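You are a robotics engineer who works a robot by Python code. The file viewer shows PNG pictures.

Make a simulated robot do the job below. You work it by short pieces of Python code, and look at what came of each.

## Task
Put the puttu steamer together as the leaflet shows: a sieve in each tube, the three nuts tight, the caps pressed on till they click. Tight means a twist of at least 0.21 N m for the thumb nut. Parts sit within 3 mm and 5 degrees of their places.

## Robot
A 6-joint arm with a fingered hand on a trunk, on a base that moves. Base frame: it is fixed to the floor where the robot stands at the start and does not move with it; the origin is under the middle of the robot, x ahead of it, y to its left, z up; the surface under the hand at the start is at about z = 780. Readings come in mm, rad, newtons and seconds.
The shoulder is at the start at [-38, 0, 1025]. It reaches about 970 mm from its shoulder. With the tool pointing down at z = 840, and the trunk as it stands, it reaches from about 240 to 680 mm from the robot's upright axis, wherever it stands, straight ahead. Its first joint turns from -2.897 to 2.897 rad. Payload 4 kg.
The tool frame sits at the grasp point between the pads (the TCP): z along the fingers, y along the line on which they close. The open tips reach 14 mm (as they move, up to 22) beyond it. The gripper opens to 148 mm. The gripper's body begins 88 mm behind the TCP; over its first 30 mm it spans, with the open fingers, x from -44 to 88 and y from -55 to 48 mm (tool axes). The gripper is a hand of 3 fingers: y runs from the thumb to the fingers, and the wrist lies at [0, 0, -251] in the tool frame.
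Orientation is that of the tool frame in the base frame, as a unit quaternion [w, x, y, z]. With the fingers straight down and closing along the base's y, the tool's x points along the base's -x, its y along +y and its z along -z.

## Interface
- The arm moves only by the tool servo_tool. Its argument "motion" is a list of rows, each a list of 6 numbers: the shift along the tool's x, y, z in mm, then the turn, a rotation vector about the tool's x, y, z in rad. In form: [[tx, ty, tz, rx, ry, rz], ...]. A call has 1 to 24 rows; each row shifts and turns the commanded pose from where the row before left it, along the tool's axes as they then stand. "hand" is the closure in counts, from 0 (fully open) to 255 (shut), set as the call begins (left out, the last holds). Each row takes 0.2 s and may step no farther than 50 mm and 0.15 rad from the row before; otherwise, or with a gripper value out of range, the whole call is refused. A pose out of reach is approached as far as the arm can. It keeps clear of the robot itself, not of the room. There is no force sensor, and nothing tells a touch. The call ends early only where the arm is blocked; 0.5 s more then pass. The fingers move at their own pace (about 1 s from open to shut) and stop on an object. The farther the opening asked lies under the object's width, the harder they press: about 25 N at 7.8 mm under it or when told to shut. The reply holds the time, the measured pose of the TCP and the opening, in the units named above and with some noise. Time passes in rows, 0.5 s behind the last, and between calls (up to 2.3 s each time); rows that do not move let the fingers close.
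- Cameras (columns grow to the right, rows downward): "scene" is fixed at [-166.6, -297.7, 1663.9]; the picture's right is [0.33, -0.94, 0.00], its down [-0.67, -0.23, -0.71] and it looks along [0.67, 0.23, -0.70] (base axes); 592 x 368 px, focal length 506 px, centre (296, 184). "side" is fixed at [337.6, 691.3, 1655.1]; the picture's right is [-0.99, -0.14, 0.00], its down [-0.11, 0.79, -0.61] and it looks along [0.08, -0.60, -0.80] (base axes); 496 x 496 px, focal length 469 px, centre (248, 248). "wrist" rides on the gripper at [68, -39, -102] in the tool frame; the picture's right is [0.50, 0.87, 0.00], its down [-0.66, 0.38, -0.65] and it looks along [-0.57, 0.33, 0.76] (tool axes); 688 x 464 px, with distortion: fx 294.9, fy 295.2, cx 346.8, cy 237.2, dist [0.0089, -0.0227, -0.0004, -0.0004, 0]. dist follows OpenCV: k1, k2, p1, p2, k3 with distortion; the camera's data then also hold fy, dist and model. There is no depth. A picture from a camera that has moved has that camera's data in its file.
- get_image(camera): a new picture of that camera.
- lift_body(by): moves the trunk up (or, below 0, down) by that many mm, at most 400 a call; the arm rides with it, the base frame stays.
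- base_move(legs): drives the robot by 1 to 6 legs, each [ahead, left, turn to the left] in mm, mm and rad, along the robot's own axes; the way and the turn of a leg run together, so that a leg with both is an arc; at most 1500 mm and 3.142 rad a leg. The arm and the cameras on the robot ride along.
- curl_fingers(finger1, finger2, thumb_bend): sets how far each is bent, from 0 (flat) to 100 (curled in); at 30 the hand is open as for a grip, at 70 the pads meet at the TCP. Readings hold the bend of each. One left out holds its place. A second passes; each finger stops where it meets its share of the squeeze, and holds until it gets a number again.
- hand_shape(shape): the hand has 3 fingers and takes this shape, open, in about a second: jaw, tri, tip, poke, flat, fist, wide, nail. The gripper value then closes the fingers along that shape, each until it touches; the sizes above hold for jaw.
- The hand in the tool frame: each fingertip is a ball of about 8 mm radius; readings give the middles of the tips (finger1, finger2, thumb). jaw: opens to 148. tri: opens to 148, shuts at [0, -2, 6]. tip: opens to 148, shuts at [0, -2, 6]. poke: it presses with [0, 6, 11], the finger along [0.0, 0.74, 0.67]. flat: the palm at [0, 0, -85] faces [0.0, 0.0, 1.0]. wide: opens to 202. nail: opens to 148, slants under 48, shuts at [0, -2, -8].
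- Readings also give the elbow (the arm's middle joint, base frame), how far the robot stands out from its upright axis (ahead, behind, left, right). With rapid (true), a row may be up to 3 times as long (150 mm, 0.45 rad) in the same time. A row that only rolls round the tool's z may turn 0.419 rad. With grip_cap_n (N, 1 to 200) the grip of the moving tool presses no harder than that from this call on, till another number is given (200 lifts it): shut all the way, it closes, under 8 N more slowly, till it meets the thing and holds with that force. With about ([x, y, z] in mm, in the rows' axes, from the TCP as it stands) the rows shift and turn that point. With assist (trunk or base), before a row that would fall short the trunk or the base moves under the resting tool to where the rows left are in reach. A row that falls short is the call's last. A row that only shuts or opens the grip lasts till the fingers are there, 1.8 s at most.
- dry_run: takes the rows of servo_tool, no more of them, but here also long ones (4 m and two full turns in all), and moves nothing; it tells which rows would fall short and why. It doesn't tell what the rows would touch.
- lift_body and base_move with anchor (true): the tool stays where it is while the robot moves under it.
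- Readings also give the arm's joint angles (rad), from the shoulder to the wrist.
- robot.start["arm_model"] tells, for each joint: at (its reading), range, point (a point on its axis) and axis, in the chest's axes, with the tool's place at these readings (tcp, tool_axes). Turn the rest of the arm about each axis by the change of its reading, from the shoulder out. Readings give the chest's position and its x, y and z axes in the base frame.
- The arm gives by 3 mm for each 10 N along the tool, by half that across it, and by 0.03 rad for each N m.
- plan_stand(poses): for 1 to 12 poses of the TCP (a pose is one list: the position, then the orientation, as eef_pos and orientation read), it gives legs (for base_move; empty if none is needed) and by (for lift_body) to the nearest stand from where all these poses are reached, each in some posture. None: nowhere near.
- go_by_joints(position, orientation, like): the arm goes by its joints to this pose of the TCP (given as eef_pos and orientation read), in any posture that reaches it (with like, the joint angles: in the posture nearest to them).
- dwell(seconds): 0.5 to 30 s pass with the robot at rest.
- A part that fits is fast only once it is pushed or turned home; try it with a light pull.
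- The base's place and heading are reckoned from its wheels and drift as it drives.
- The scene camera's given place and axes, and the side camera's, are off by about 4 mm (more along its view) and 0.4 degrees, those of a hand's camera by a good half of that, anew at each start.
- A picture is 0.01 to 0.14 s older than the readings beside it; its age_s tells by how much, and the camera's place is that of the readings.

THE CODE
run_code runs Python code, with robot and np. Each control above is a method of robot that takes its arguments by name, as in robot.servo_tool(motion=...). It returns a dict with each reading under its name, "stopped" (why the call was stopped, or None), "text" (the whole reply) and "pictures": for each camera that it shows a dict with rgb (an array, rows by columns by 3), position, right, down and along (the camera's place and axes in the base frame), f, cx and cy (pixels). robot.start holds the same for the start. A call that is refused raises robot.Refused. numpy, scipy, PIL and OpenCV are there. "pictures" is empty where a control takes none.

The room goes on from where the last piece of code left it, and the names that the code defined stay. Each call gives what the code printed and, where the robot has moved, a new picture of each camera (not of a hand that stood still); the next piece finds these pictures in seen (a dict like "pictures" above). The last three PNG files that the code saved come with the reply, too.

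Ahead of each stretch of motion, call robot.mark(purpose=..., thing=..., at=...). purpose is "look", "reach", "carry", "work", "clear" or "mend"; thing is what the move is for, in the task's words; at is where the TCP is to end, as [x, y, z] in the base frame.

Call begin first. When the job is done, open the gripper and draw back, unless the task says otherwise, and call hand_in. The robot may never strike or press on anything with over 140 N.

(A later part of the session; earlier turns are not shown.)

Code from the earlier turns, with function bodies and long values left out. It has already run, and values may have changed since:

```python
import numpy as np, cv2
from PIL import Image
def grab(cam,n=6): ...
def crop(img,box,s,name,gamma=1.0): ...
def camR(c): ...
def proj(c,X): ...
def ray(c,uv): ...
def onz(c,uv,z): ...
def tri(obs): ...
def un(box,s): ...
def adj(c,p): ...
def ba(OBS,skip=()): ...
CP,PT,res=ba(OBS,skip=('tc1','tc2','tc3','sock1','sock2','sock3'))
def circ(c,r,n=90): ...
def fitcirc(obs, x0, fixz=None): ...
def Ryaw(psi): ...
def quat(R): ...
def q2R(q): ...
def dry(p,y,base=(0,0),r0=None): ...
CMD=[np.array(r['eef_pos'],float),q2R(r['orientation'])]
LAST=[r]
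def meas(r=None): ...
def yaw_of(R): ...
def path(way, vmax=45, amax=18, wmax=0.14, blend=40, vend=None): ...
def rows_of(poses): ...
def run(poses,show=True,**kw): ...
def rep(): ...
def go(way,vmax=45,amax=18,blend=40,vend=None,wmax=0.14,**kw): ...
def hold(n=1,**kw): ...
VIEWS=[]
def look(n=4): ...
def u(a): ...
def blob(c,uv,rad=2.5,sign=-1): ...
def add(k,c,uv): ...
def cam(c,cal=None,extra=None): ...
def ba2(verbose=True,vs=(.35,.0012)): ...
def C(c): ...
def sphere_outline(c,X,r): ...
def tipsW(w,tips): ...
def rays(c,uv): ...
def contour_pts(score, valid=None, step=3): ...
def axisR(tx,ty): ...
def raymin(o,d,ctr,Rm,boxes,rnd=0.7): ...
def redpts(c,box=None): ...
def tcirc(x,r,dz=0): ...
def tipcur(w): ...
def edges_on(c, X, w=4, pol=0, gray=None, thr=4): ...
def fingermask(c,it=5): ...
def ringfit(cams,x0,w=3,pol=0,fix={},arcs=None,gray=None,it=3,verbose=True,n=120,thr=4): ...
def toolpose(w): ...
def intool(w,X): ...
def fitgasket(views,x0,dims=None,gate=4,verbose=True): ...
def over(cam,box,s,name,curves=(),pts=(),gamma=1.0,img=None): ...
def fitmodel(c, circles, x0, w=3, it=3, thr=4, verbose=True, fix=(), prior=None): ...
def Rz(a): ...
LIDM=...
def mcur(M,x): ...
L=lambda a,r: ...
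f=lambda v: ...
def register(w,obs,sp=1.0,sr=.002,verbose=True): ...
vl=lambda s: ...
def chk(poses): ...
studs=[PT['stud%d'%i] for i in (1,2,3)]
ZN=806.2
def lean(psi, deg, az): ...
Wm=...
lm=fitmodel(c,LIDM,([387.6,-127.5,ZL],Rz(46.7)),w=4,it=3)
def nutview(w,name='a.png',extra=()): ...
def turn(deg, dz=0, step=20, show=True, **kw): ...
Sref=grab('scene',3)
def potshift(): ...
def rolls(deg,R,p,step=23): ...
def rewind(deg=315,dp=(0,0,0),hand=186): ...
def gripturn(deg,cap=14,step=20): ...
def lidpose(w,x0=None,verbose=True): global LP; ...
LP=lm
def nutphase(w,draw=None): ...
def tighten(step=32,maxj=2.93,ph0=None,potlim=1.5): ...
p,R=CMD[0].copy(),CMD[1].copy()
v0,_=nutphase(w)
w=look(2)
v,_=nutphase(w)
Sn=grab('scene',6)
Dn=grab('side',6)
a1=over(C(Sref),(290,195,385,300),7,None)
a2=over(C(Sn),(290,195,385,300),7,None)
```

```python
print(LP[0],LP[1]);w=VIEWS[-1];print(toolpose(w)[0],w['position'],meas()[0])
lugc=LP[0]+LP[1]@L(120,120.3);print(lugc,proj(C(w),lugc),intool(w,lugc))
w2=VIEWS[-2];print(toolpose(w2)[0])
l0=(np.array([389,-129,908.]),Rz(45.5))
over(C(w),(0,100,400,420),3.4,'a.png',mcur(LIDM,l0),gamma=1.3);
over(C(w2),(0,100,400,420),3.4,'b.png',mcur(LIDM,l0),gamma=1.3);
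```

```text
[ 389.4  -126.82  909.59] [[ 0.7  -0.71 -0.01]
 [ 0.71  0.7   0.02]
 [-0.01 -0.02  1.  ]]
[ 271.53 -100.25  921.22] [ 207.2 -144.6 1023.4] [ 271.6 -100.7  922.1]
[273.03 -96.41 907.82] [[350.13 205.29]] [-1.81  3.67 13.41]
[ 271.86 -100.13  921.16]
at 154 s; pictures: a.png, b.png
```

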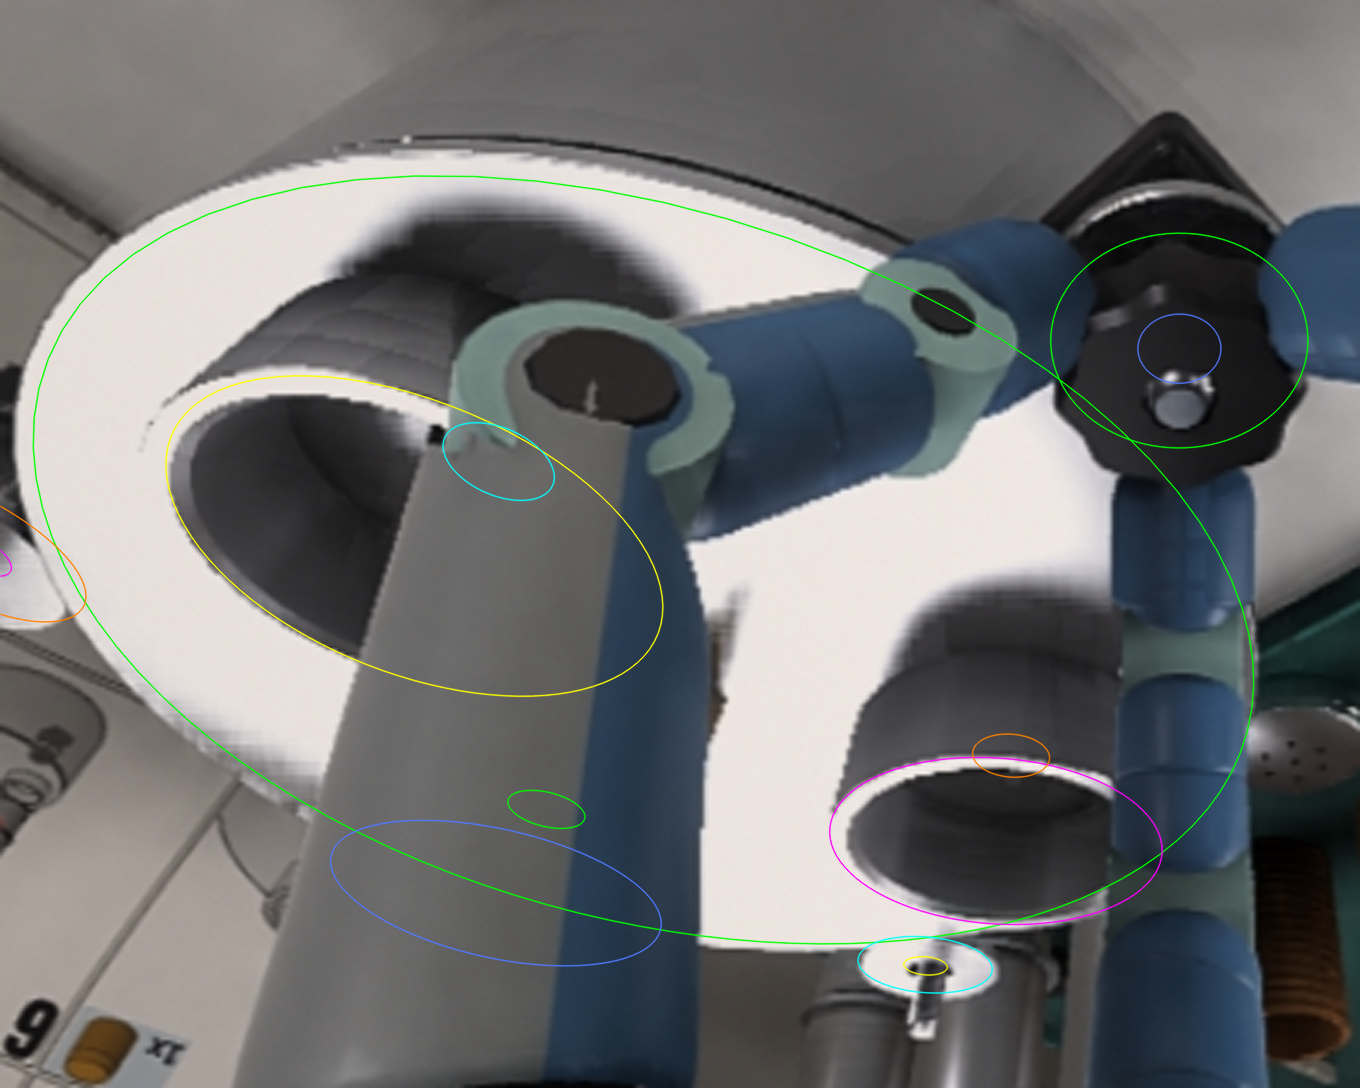

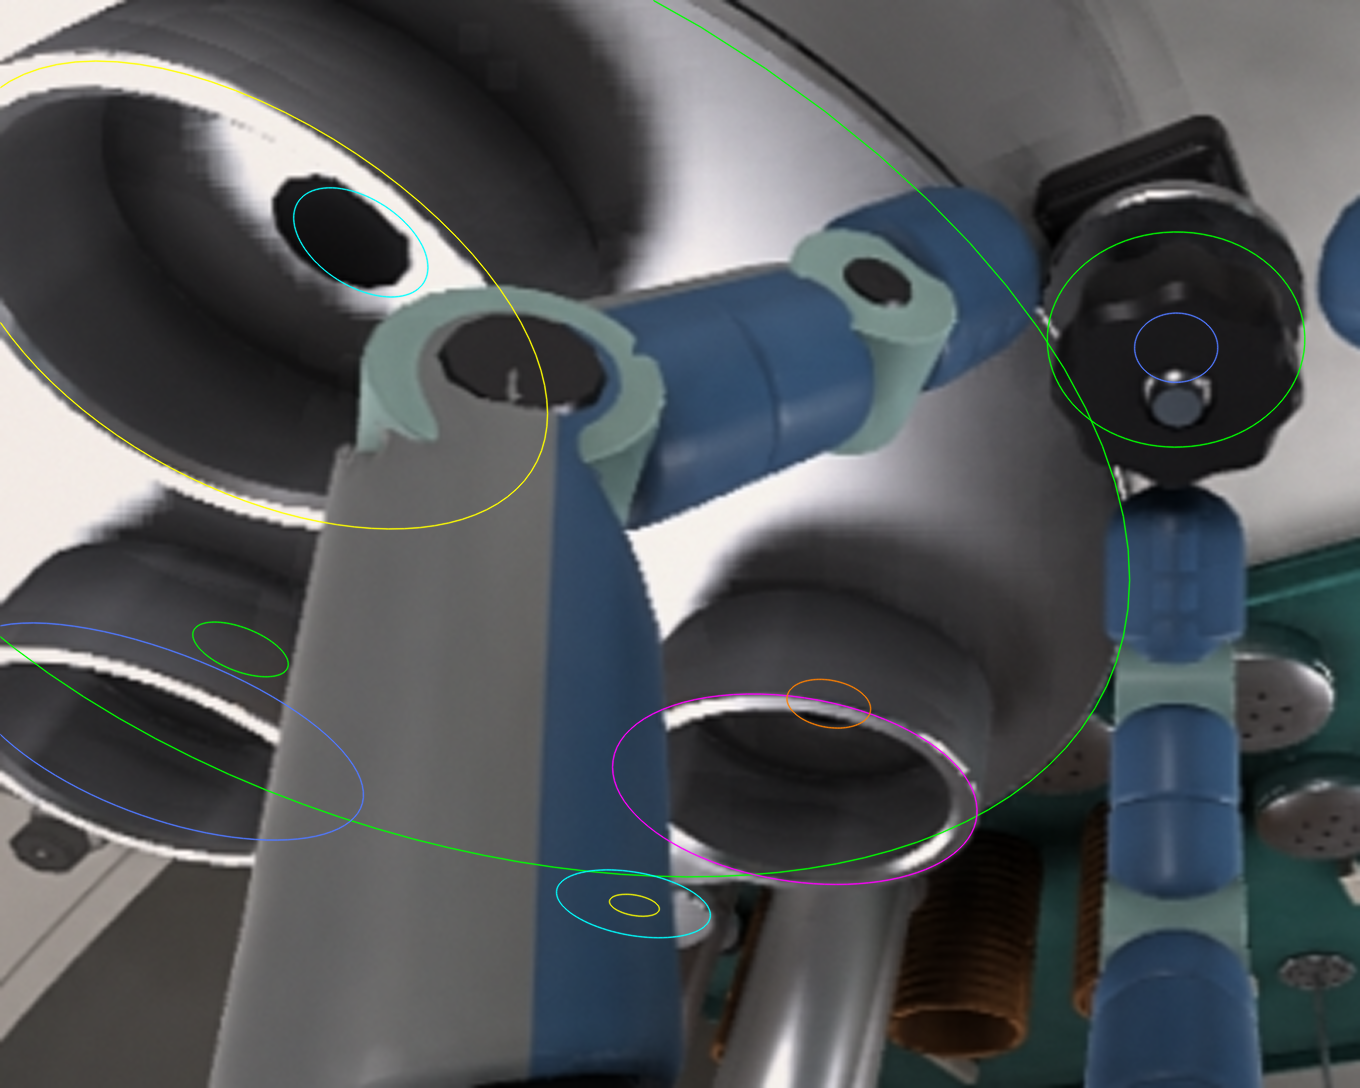

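```python
ua=un((0,100),3.4)
def lidfit(w,x0,ws=(12,8,5,3)):
    x=x0
    for ww in ws:x=fitmodel(C(w),LIDM,x,w=ww,it=2,verbose=False)
    x=fitmodel(C(w),LIDM,x,w=2,it=2)
    print('   lugs z',[round(float((x[0]+x[1]@L(a,120.3))[2]),1) for a in (0,120,240)],'tool z %.1f yaw %.0f'%(toolpose(w)[0][2],yaw_of(toolpose(w)[1])))
    return x
x0=(np.array([389,-129,909.]),axisR(*np.radians([-.5,-2.2]))@Rz(45.5))
xa=lidfit(w,x0);xb=lidfit(w2,x0)
over(C(w),(0,100,400,420),3.4,'a.png',mcur(LIDM,xa),gamma=1.3);
over(C(w2),(0,100,400,420),3.4,'b.png',mcur(LIDM,xb),gamma=1.3);
idx=[i for i,v in enumerate(VIEWS) if v is Wm][0]
print(idx,len(VIEWS))
for v in VIEWS[idx:]:
    y=yaw_of(toolpose(v)[1])
    if -90<y<40: lidfit(v,lm)
```

```text
fit [ 386.32 -129.97  909.19] tilt [-0.45 -1.4 ] yaw 46.22 n 276 med 0.27
   lugs z [910.5, 906.1, 910.9] tool z 921.2 yaw 4
fit [ 386.67 -130.71  911.8 ] tilt [-1.52 -1.71] yaw 46.45 n 260 med 0.51
   lugs z [912.0, 907.6, 915.9] tool z 921.2 yaw 25
19 58
fit [ 388.51 -128.07  906.86] tilt [0.18 0.67] yaw 47.00 n 320 med 0.57
   lugs z [906.2, 908.3, 906.1] tool z 966.9 yaw 35
fit [ 387.77 -128.59  909.52] tilt [-0.05  0.35] yaw 46.99 n 293 med 0.53
   lugs z [908.9, 910.2, 909.4] tool z 940.7 yaw 35
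fit [ 387.81 -128.62  908.78] tilt [ 0.94 -0.43] yaw 47.19 n 269 med 0.65
   lugs z [910.8, 908.3, 907.2] tool z 937.1 yaw 35
fit [ 388.24 -129.84  911.35] tilt [-0.32  0.25] yaw 46.83 n 254 med 0.45
   lugs z [910.5, 911.7, 911.8] tool z 931.7 yaw 35
fit [ 387.58 -128.12  909.33] tilt [-0.02 -0.73] yaw 46.19 n 241 med 0.52
   lugs z [910.4, 907.8, 909.8] tool z 929.3 yaw 35
fit [ 389.27 -127.03  909.91] tilt [ 0.81 -0.29] yaw 46.24 n 303 med 0.48
   lugs z [911.6, 909.7, 908.5] tool z 929.6 yaw -65
fit [ 387.86 -127.75  909.33] tilt [-0.87  0.07] yaw 47.03 n 267 med 0.41
   lugs z [907.9, 909.1, 911.0] tool z 926.5 yaw 26
fit [ 388.64 -125.7   908.49] tilt [-0.42 -0.66] yaw 46.70 n 299 med 0.40
   lugs z [908.8, 906.9, 909.7] tool z 926.2 yaw -79
fit [ 388.16 -125.93  908.11] tilt [ 0.12 -0.28] yaw 46.77 n 312 med 0.29
   lugs z [908.7, 907.6, 908.0] tool z 924.8 yaw -79
fit [ 389.21 -127.35  909.26] tilt [0.4  0.52] yaw 46.20 n 267 med 0.59
   lugs z [909.1, 910.5, 908.2] tool z 924.4 yaw -17
fit [ 387.94 -126.6   908.23] tilt [ 0.02 -0.32] yaw 46.38 n 281 med 0.36
   lugs z [908.7, 907.6, 908.4] tool z 924.2 yaw -72
fit [ 387.41 -129.16  909.35] tilt [-0.64  0.21] yaw 47.14 n 303 med 0.46
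   lugs z [908.1, 909.5, 910.5] tool z 924.5 yaw 22
fit [ 388.72 -127.48  907.64] tilt [ 0.03 -0.14] yaw 46.73 n 304 med 0.33
   lugs z [907.9, 907.4, 907.7] tool z 922.8 yaw -8
fit [ 384.81 -126.71  910.5 ] tilt [-0.08  0.8 ] yaw 46.56 n 348 med 0.50
   lugs z [909.2, 912.1, 910.2] tool z 922.8 yaw -40
fit [ 388.04 -126.13  909.15] tilt [-0.15 -0.4 ] yaw 46.44 n 282 med 0.37
   lugs z [909.5, 908.3, 909.7] tool z 923.7 yaw -72
fit [ 387.   -130.22  911.32] tilt [-1.43 -1.95] yaw 46.52 n 264 med 0.46
   lugs z [911.9, 906.6, 915.4] tool z 921.2 yaw 25
fit [ 386.31 -129.97  909.19] tilt [-0.45 -1.4 ] yaw 46.22 n 276 med 0.26
   lugs z [910.5, 906.1, 910.9] tool z 921.2 yaw 4
at 154 s; pictures: a.png, b.png
```

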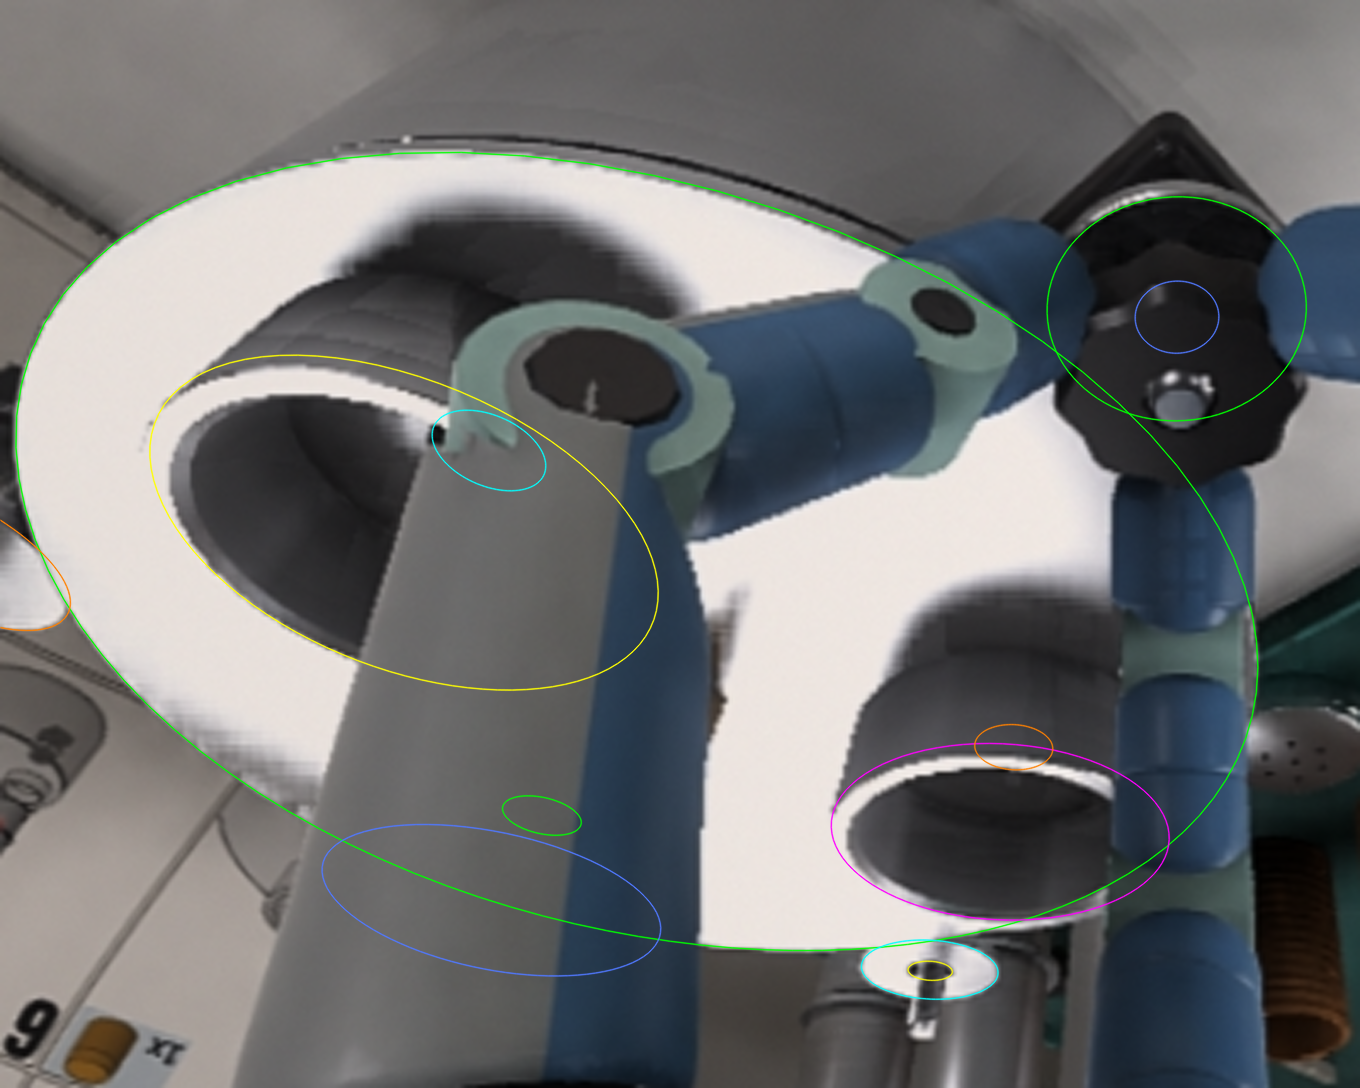

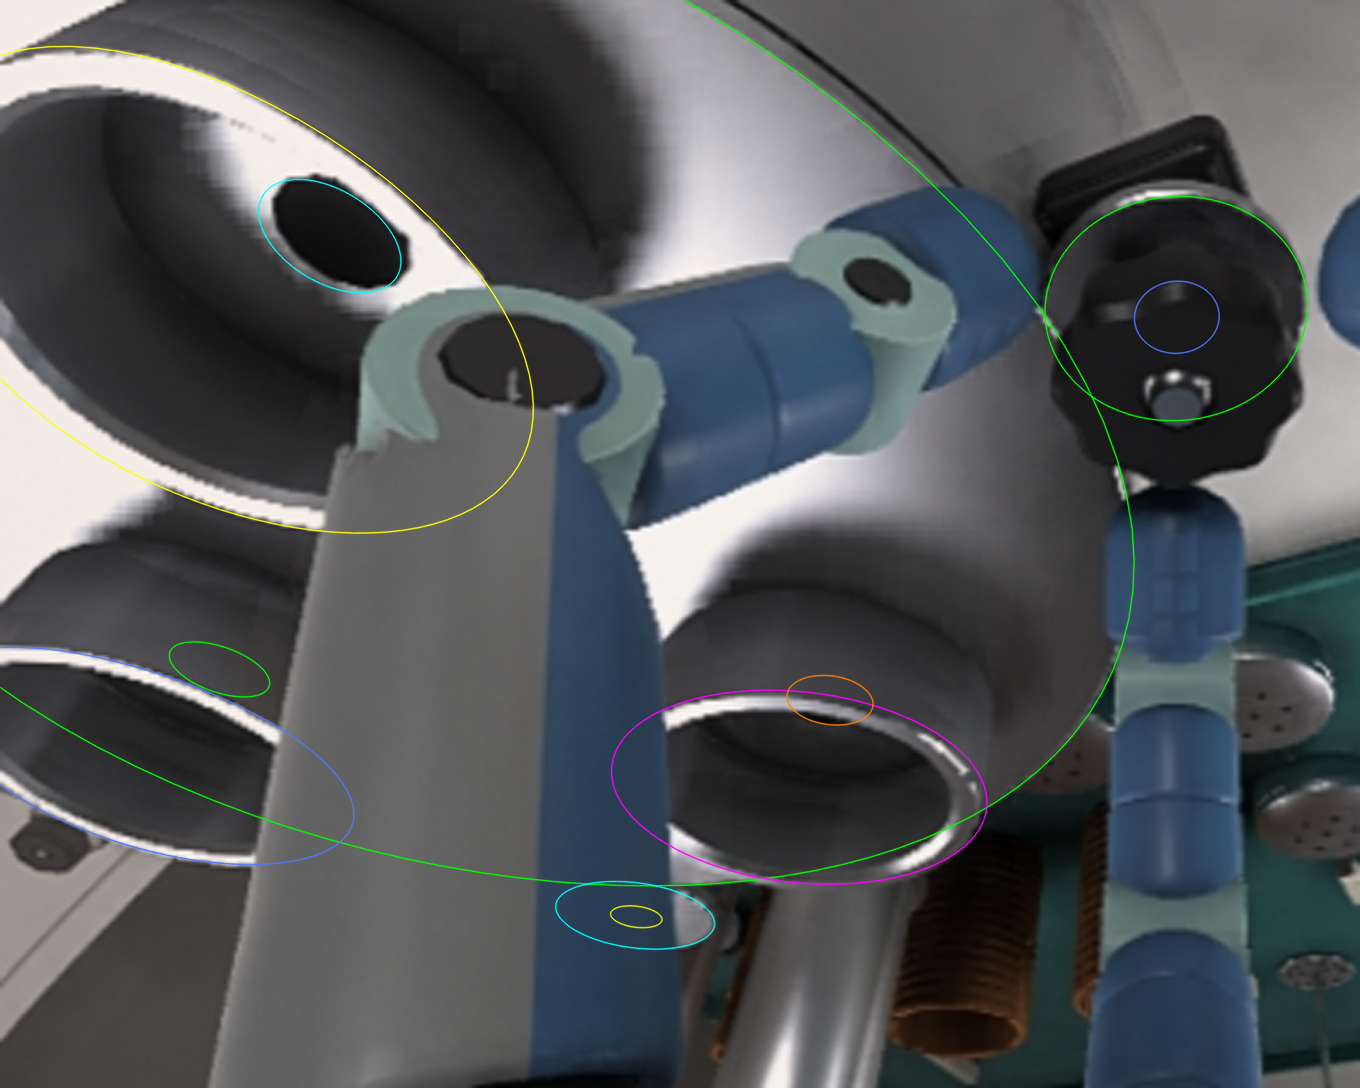

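```python
LIDM=[([0,0,0],104.6,160,None,0)]
for a in (0,120,240):
    LIDM+=[([*(120.3*u(a)),0],5.7,30,None,0),([*(120.3*u(a)),0],17.6,50,[(a-140,a+140)],0),([*(60*u(a+60)),22],30.2,70,None,0),([*(60*u(a+60)),0],7.7,30,None,0)]
robot.mark(purpose='clear',thing='thumb nut',at=[272,-100,975])
hold(1,hand=172,show=False)
NB=PT['nutB'].copy()
robot.mark(purpose='reach',thing='second thumb nut',at=[float(NB[0]),float(NB[1]),807])
y0=yaw_of(CMD[1])
ps=path([([*CMD[0][:2],975],y0),([305,-10,980],20),([NB[0]+2,NB[1]-10,930],40),([NB[0]+1,NB[1]+.5,845],42)],blend=40)
if chk(ps):
    run(ps);Wo=look();c=C(Wo)
    hb=blob(Wo,proj(c,NB)[0],9);X=onz(c,hb,ZN);print(X,intool(Wo,X))
    over(c,(250,100,450,260),6,'a.png',[circ(X,15.7),circ(X,4.5)],[NB],gamma=.7)
```

```text
every row is in reach
t 157.5 pos [324.7 181.3 847. ] err [-2.32 -0.8   2.  ] rot err deg [ 0.09  0.4  -0.27] yaw 41.7 w 49.0 tips [[27.3, 16.3, 6.3], [-27.5, 16.1, 5.9], [0.8, -31.8, 6.2]] j [-0.419, 0.459, 0.0, 2.409, -0.258, 0.176, -1.627]
[324.82 181.77 806.2 ] [ 0.47  0.81 40.85]
at 157 s; pictures: scene, wrist, side, a.png
```

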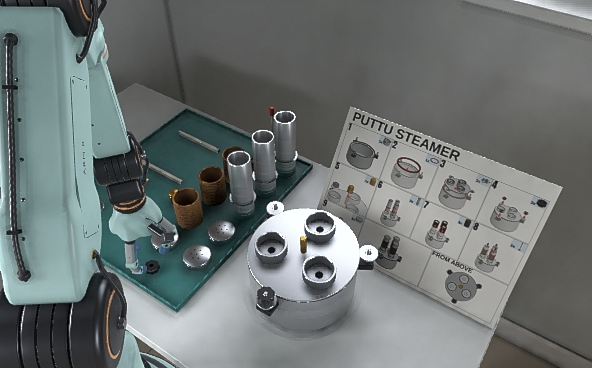

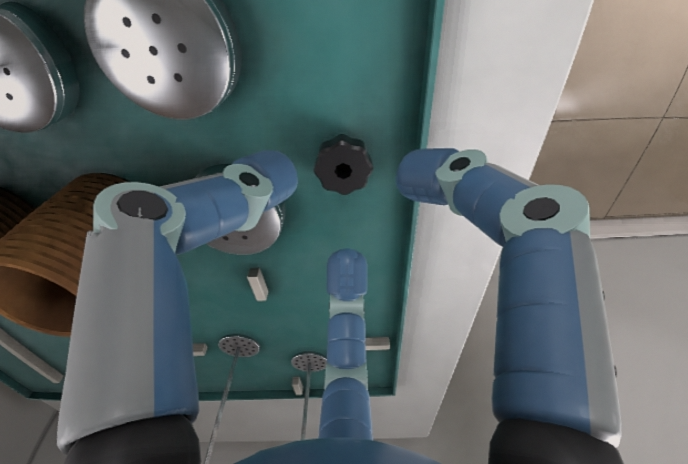

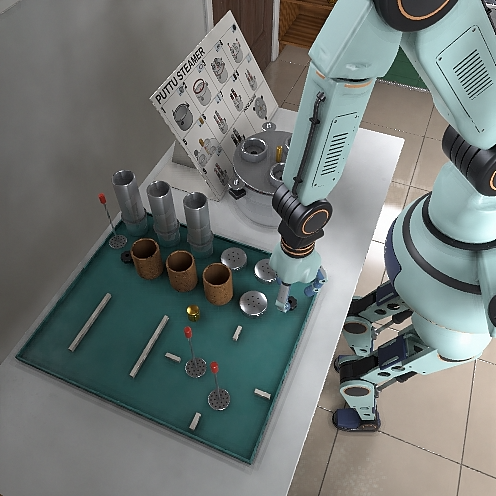

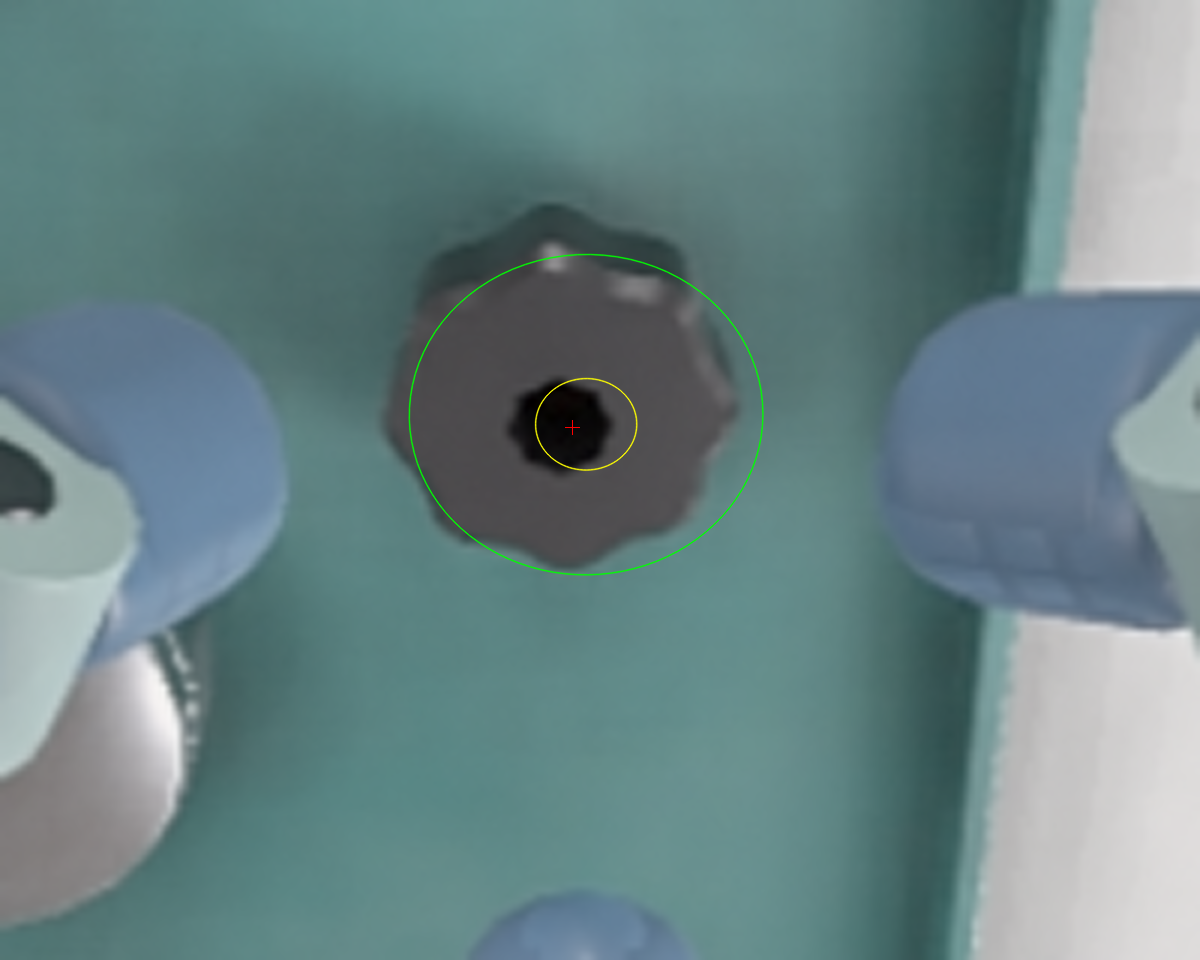

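```python
X=onz(c,un((250,100),6)(561,426),ZN);print(X,intool(Wo,X))
T=CMD[0]+np.r_[X[:2],ZN]-(toolpose(Wo)[0]*.7+meas()[0]*.3);print(T)
T[2]=806.2
ps=path([(T+[0,0,18],42),(T,42)],vmax=14,amax=8)
if chk(ps):
    run(ps);hold(1,hand=255,grip_cap_n=14)
    s3=studs[2]+[-.5,-1.5,0]
    robot.mark(purpose='carry',thing='second thumb nut',at=[float(s3[0]),float(s3[1]),930])
    go([(T+[0,0,20],42)],vmax=10,amax=6)
    w=look(2);print(nutphase(w));nutview(w)
```

```text
[326.95 181.21 806.2 ] [-0.74 -1.03 40.84]
[328.41 181.91 804.17]
every row is in reach
t 158.8 pos [325.9 180.7 807.7] err [-2.51 -1.21  1.5 ] rot err deg [ 0.09  0.4  -0.16] yaw 41.8 w 49.0 tips [[27.3, 16.3, 6.3], [-27.5, 16.1, 5.9], [0.8, -31.8, 6.2]] j [-0.41, 0.583, 0.0, 2.382, -0.541, 0.084, -1.349]
t 160.3 pos [326.  180.8 807.8] err [-2.41 -1.11  1.6 ] rot err deg [ 0.09  0.4  -0.16] yaw 41.8 w 25.6 tips [[19.1, 11.8, 5.9], [-19.0, 11.0, 5.3], [0.5, -18.2, 5.8]] j [-0.412, 0.581, 0.0, 2.382, -0.541, 0.084, -1.349]
t 161.6 pos [326.  183.7 828.7] err [-2.41  1.79  2.5 ] rot err deg [ 0.09  0.4  -0.16] yaw 41.8 w 25.1 tips [[19.1, 11.8, 5.9], [-19.0, 11.0, 5.3], [0.5, -18.2, 5.8]] j [-0.417, 0.517, 0.0, 2.393, -0.34, 0.133, -1.548]
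(array([ 0.28,  2.84,  2.09, -2.9 ]), np.float64(-65.00741485014728))
at 162 s; pictures: scene, wrist, side, a.png
```

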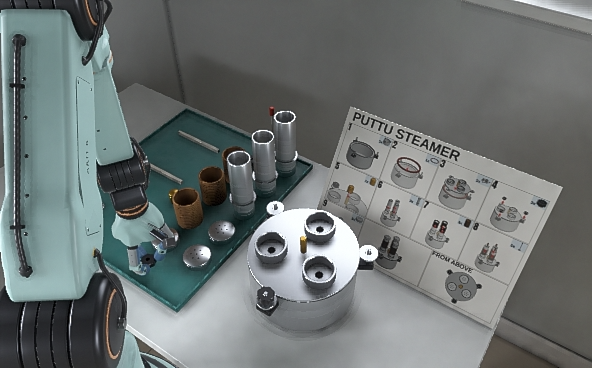

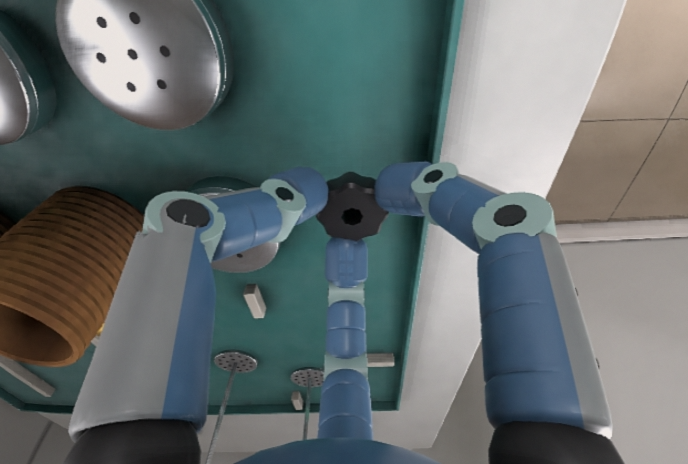

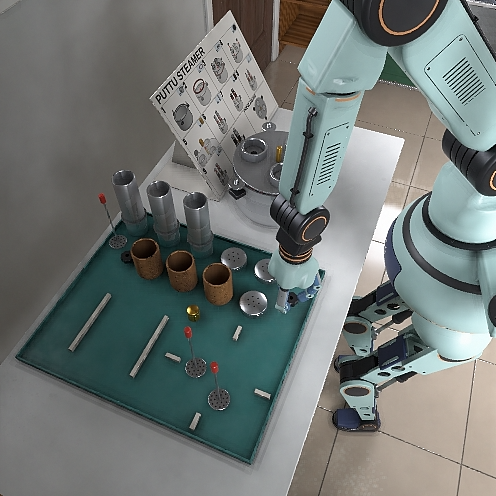

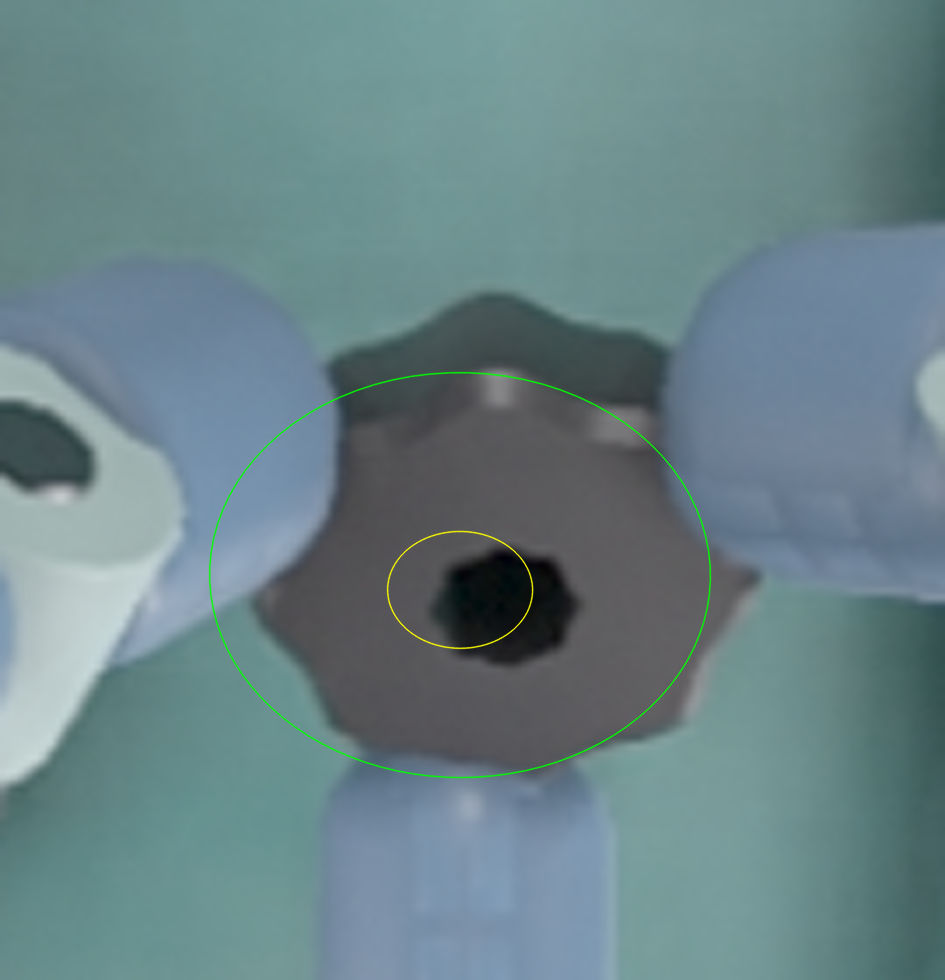

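```python
nin=nutphase(w)[0][:3];o=(Ryaw(28)@nin)[:2];tp=s3[:2]-o+[1,1]
ps=path([([330,172,940],40),([385,-60,995],32),([*tp,995],28),([*tp,972],28)],vmax=38,amax=12,blend=45)
if chk(ps):
    run(ps);Wp=look();pp_,Rp=toolpose(Wp);v,_=nutphase(Wp);print(v,pp_+Rp@v[:3])
    xl=lidfit(Wp,xa,(6,4,3))
    over(C(Wp),(280,95,420,250),8,'a.png',[circ(s3,3),circ([*s3[:2],910],17.6)],[s3],gamma=.8)
```

```text
every row is in reach
t 165.5 pos [ 423.5 -248.4  970.6] err [-0.93 -1.27 -1.4 ] rot err deg [0.06 0.25 0.13] yaw 28.1 w 25.0 tips [[19.1, 10.9, 5.5], [-18.2, 10.9, 4.8], [0.5, -18.2, 5.8]] j [0.656, 0.44, 0.0, 1.822, 0.103, 0.792, -2.786]
[ 0.18  2.99  2.24 -5.49] [ 423.66 -246.07  968.22]
fit [ 388.21 -130.76  911.34] tilt [-0.6  -1.83] yaw 46.35 n 379 med 0.37
   lugs z [913.1, 907.3, 913.6] tool z 970.5 yaw 28
at 166 s; pictures: scene, wrist, side, a.png
```

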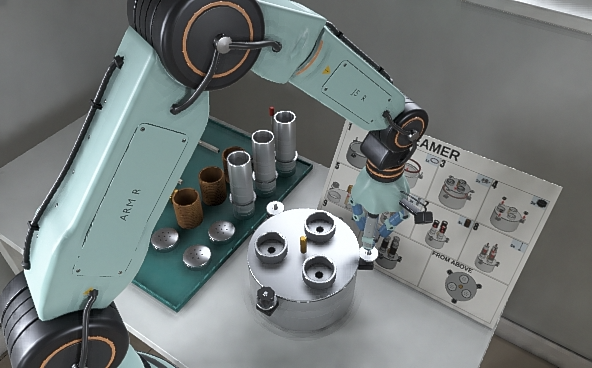

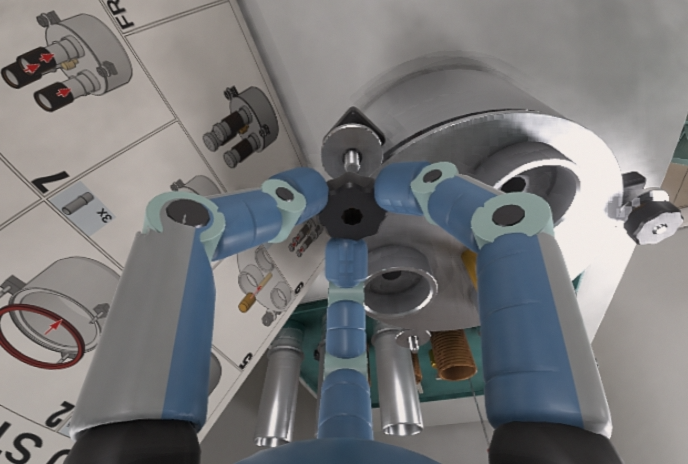

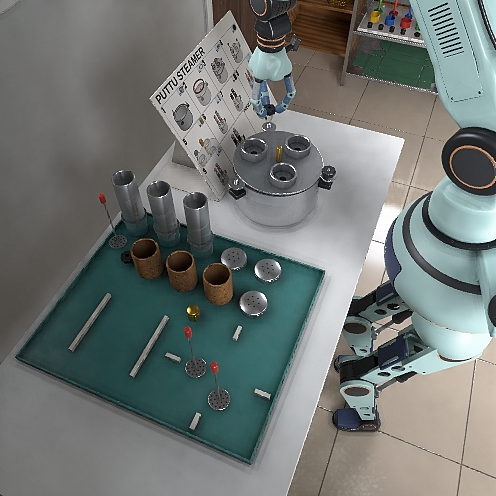

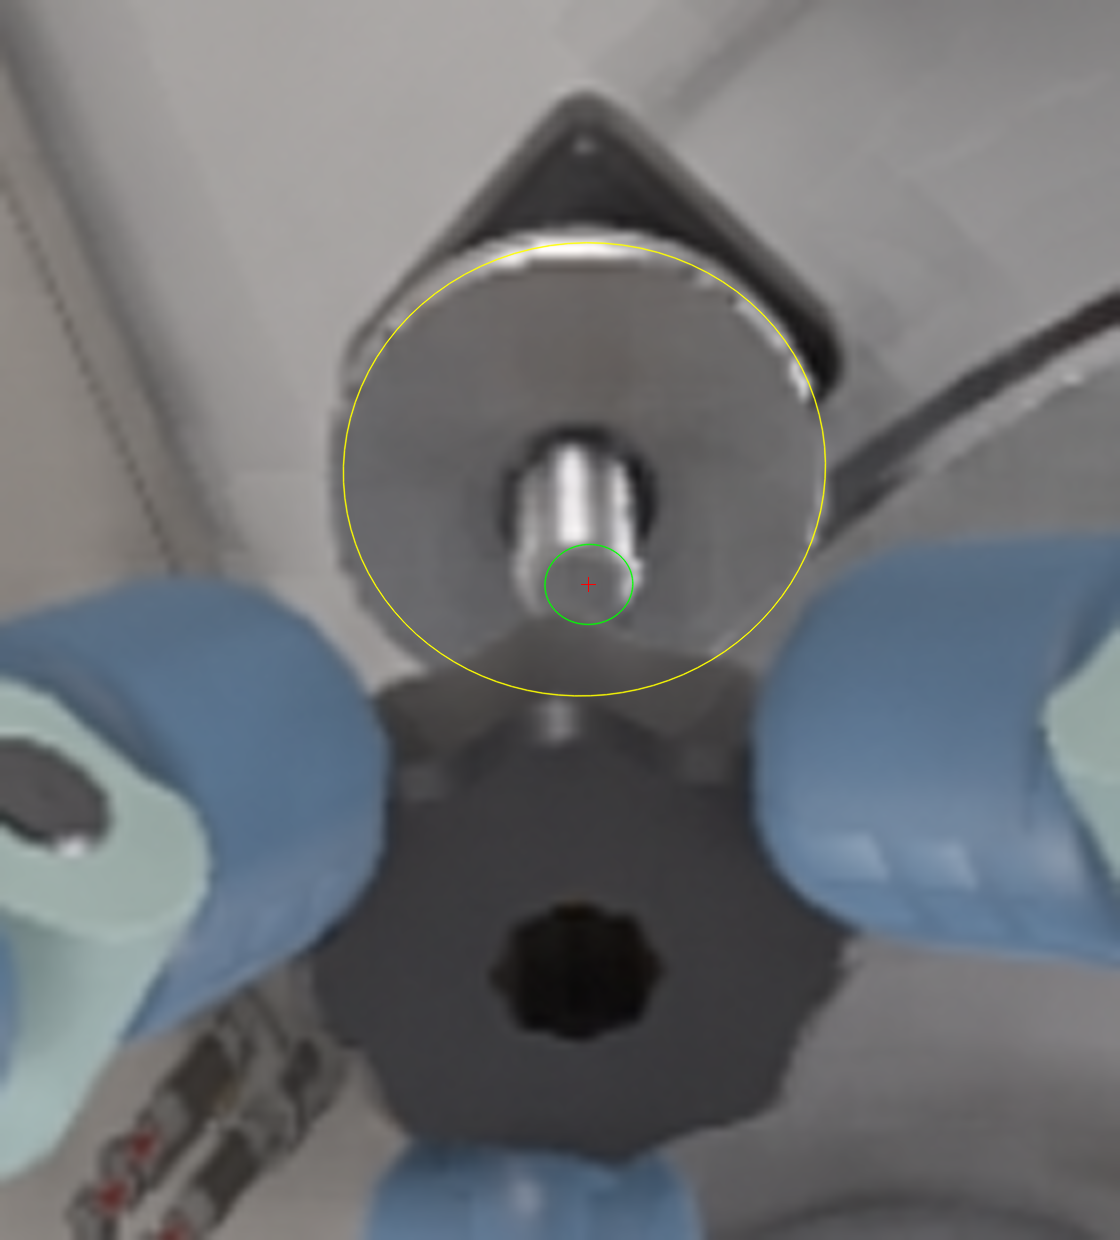

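```python
c=C(Wp);sx=onz(c,un((280,95),8)(578,583),925.7);nb=pp_+Rp@v[:3];print(sx,nb)
T=CMD[0]+np.r_[(sx-nb)[:2],0]
zs=CMD[0][2]-(pp_[2]+meas()[0][2])/2;print(zs)
go([([*T[:2],955],28),([*T[:2],938],28)],vmax=7,amax=4,blend=3)
w=look(2);print(toolpose(w)[0],nutphase(w)[0])
go([([*T[:2],928.5],28)],vmax=3,amax=3)
w=look(2);print(toolpose(w)[0],nutphase(w)[0]);lidfit(w,xl,(4,3));nutview(w);
```

```text
[ 422.29 -246.42  925.7 ] [ 423.66 -246.07  968.22]
1.4715933786194455
t 167.4 pos [ 422.5 -247.5  935.7] err [-0.56 -0.01 -2.3 ] rot err deg [0.08 0.14 0.13] yaw 28.1 w 25.2 tips [[18.1, 11.5, 6.4], [-19.1, 10.6, 5.4], [0.2, -17.9, 5.7]] j [0.653, 0.496, 0.0, 1.847, 0.112, 0.71, -2.794]
[ 423.41 -248.63  935.83] [-2.07  4.14  4.77 -4.38]
t 168.7 pos [ 422.4 -247.9  930.4] err [-0.66 -0.41  1.9 ] rot err deg [0.08 0.14 0.13] yaw 28.1 w 25.7 tips [[18.5, 10.7, 4.7], [-19.1, 10.6, 5.4], [0.2, -17.9, 5.7]] j [0.651, 0.508, 0.0, 1.848, 0.112, 0.695, -2.794]
[ 423.66 -248.63  930.49] [-2.52  4.3   4.16 -3.41]
fit [ 387.08 -129.93  910.7 ] tilt [-0.31 -1.53] yaw 46.16 n 275 med 0.37
   lugs z [912.5, 907.4, 912.2] tool z 930.5 yaw 28
at 169 s; pictures: scene, wrist, side, a.png
```

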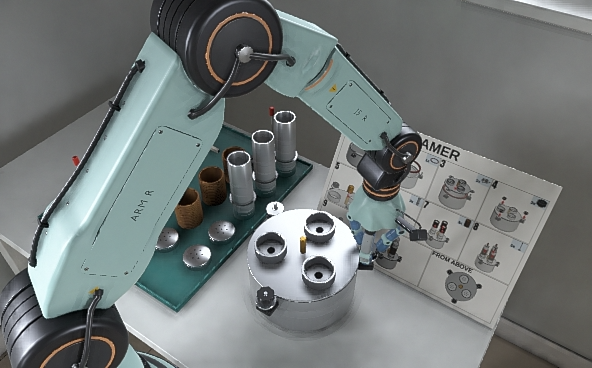

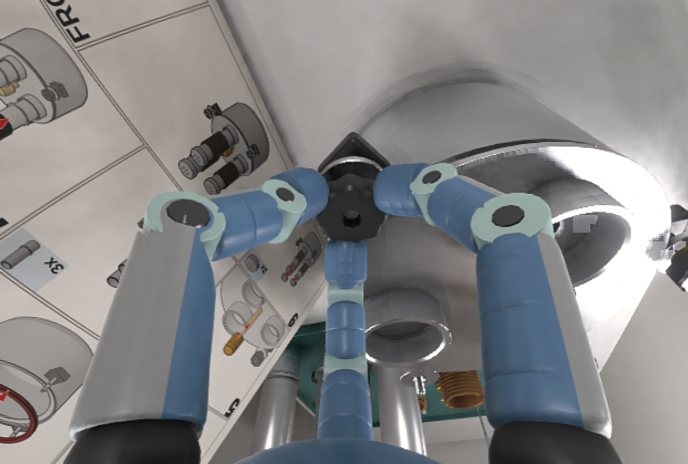

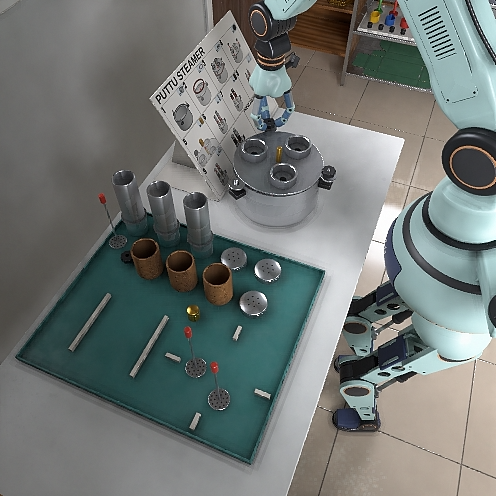

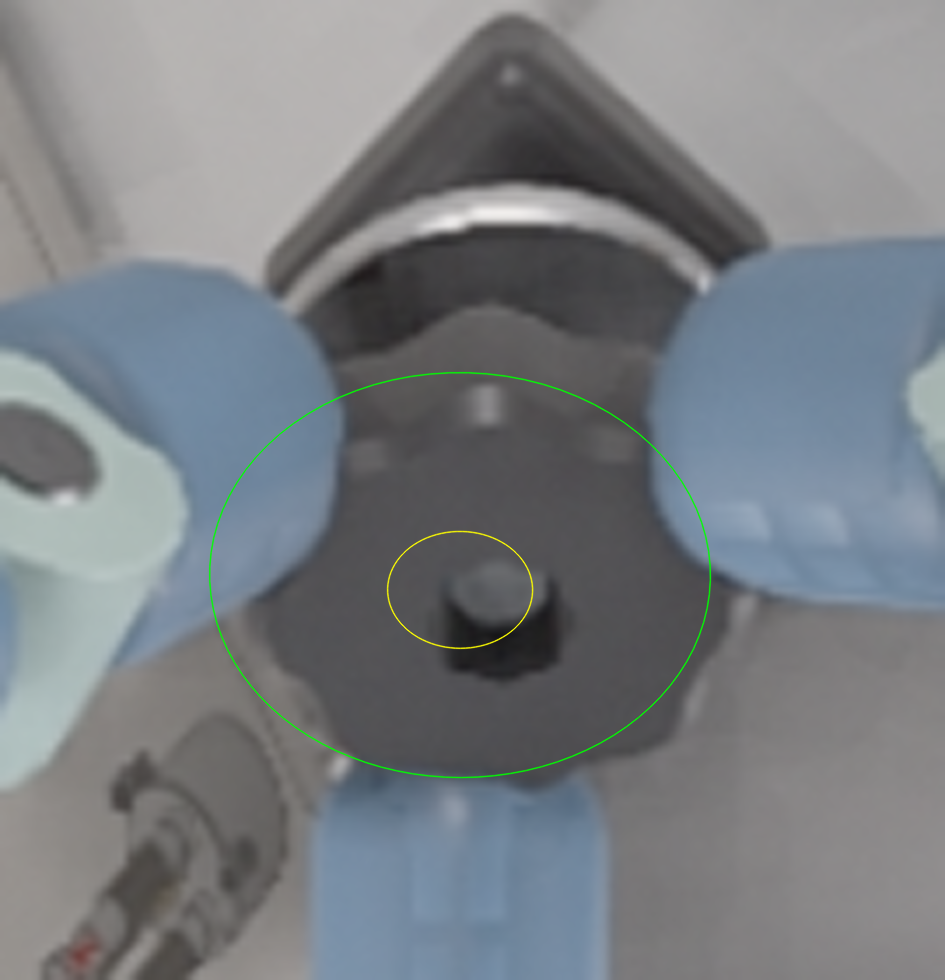

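```python
def turn_about(deg,ab,step=20,pre=None,**kw):
    ab=np.array(ab,float);p,R=CMD[0].copy(),CMD[1].copy();ps=rolls(deg,R,p,step)
    rows=rows_of(ps);dz=0
    if pre is not None: rows=[[0,0,float(pre),0,0,0]]+rows;dz=pre
    rows=[[0.,0.,r_[2] if abs(r_[2])>1e-6 else 0.,0.,0.,r_[5]] for r_ in rows]
    r=robot.servo_tool(motion=rows,about=[float(t) for t in ab],**kw);LAST[0]=r
    R2=ps[-1][1];CMD[0]=p+R@(ab+[0,0,dz])-R2@ab;CMD[1]=R2
    if r['stopped']:print('STOPPED',r['stopped'])
    rep()
def nutaxis(w,uv,z=1.3):
    p,R=toolpose(w);return intool(w,onz(C(w),uv,p[2]-z))
ab=nutaxis(w,un((280,130),7)(505,620));print(ab)
Sref=grab('scene',3);Sref['name']='scene'
def potshift():
    s=grab('scene',2);out=[]
    for box in [POTBOX]:
        x0,y0,x1,y1=box;a=Sref['rgb'][y0:y1,x0:x1].mean(2).astype(np.float32);b=s['rgb'][y0:y1,x0:x1].mean(2).astype(np.float32)
        try:out.append(cv2.findTransformECC(a,b,np.eye(2,3,dtype=np.float32),cv2.MOTION_TRANSLATION)[1][:,2])
        except Exception as e:out.append(None)
    return out
POTBOX=(252,284,282,320)
robot.mark(purpose='work',thing='second thumb nut (screw on)',at=[float(sx[0]),float(sx[1]),925])
ims=[nutview(w,None)]
try:
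    turn_about(322,ab*[.85,.85,0],pre=-1)
except robot.Refused as e:print('refused',e)
w=look(2);print(toolpose(w)[0],nutphase(w)[0],potshift());ims.append(nutview(w,None))
Image.fromarray(np.hstack(ims)).resize((1400,726)).save('a.png')
```

```text
[-0.09  3.32  1.3 ]
t 175.7 pos [ 423.7 -246.1  930. ] err [-0.65  0.07  0.5 ] rot err deg [-0.03  0.25 -0.34] yaw 65.7 w 25.4 tips [[18.5, 10.7, 4.7], [-17.5, 11.1, 4.8], [0.3, -17.0, 5.9]] j [0.648, 0.51, 0.0, 1.848, 0.113, 0.693, 2.838]
[ 425.35 -247.15  928.04] [-0.98  4.34  3.09 -4.  ] [array([-0.  ,  0.02], dtype=float32)]
at 178 s; pictures: scene, wrist, side, a.png
```

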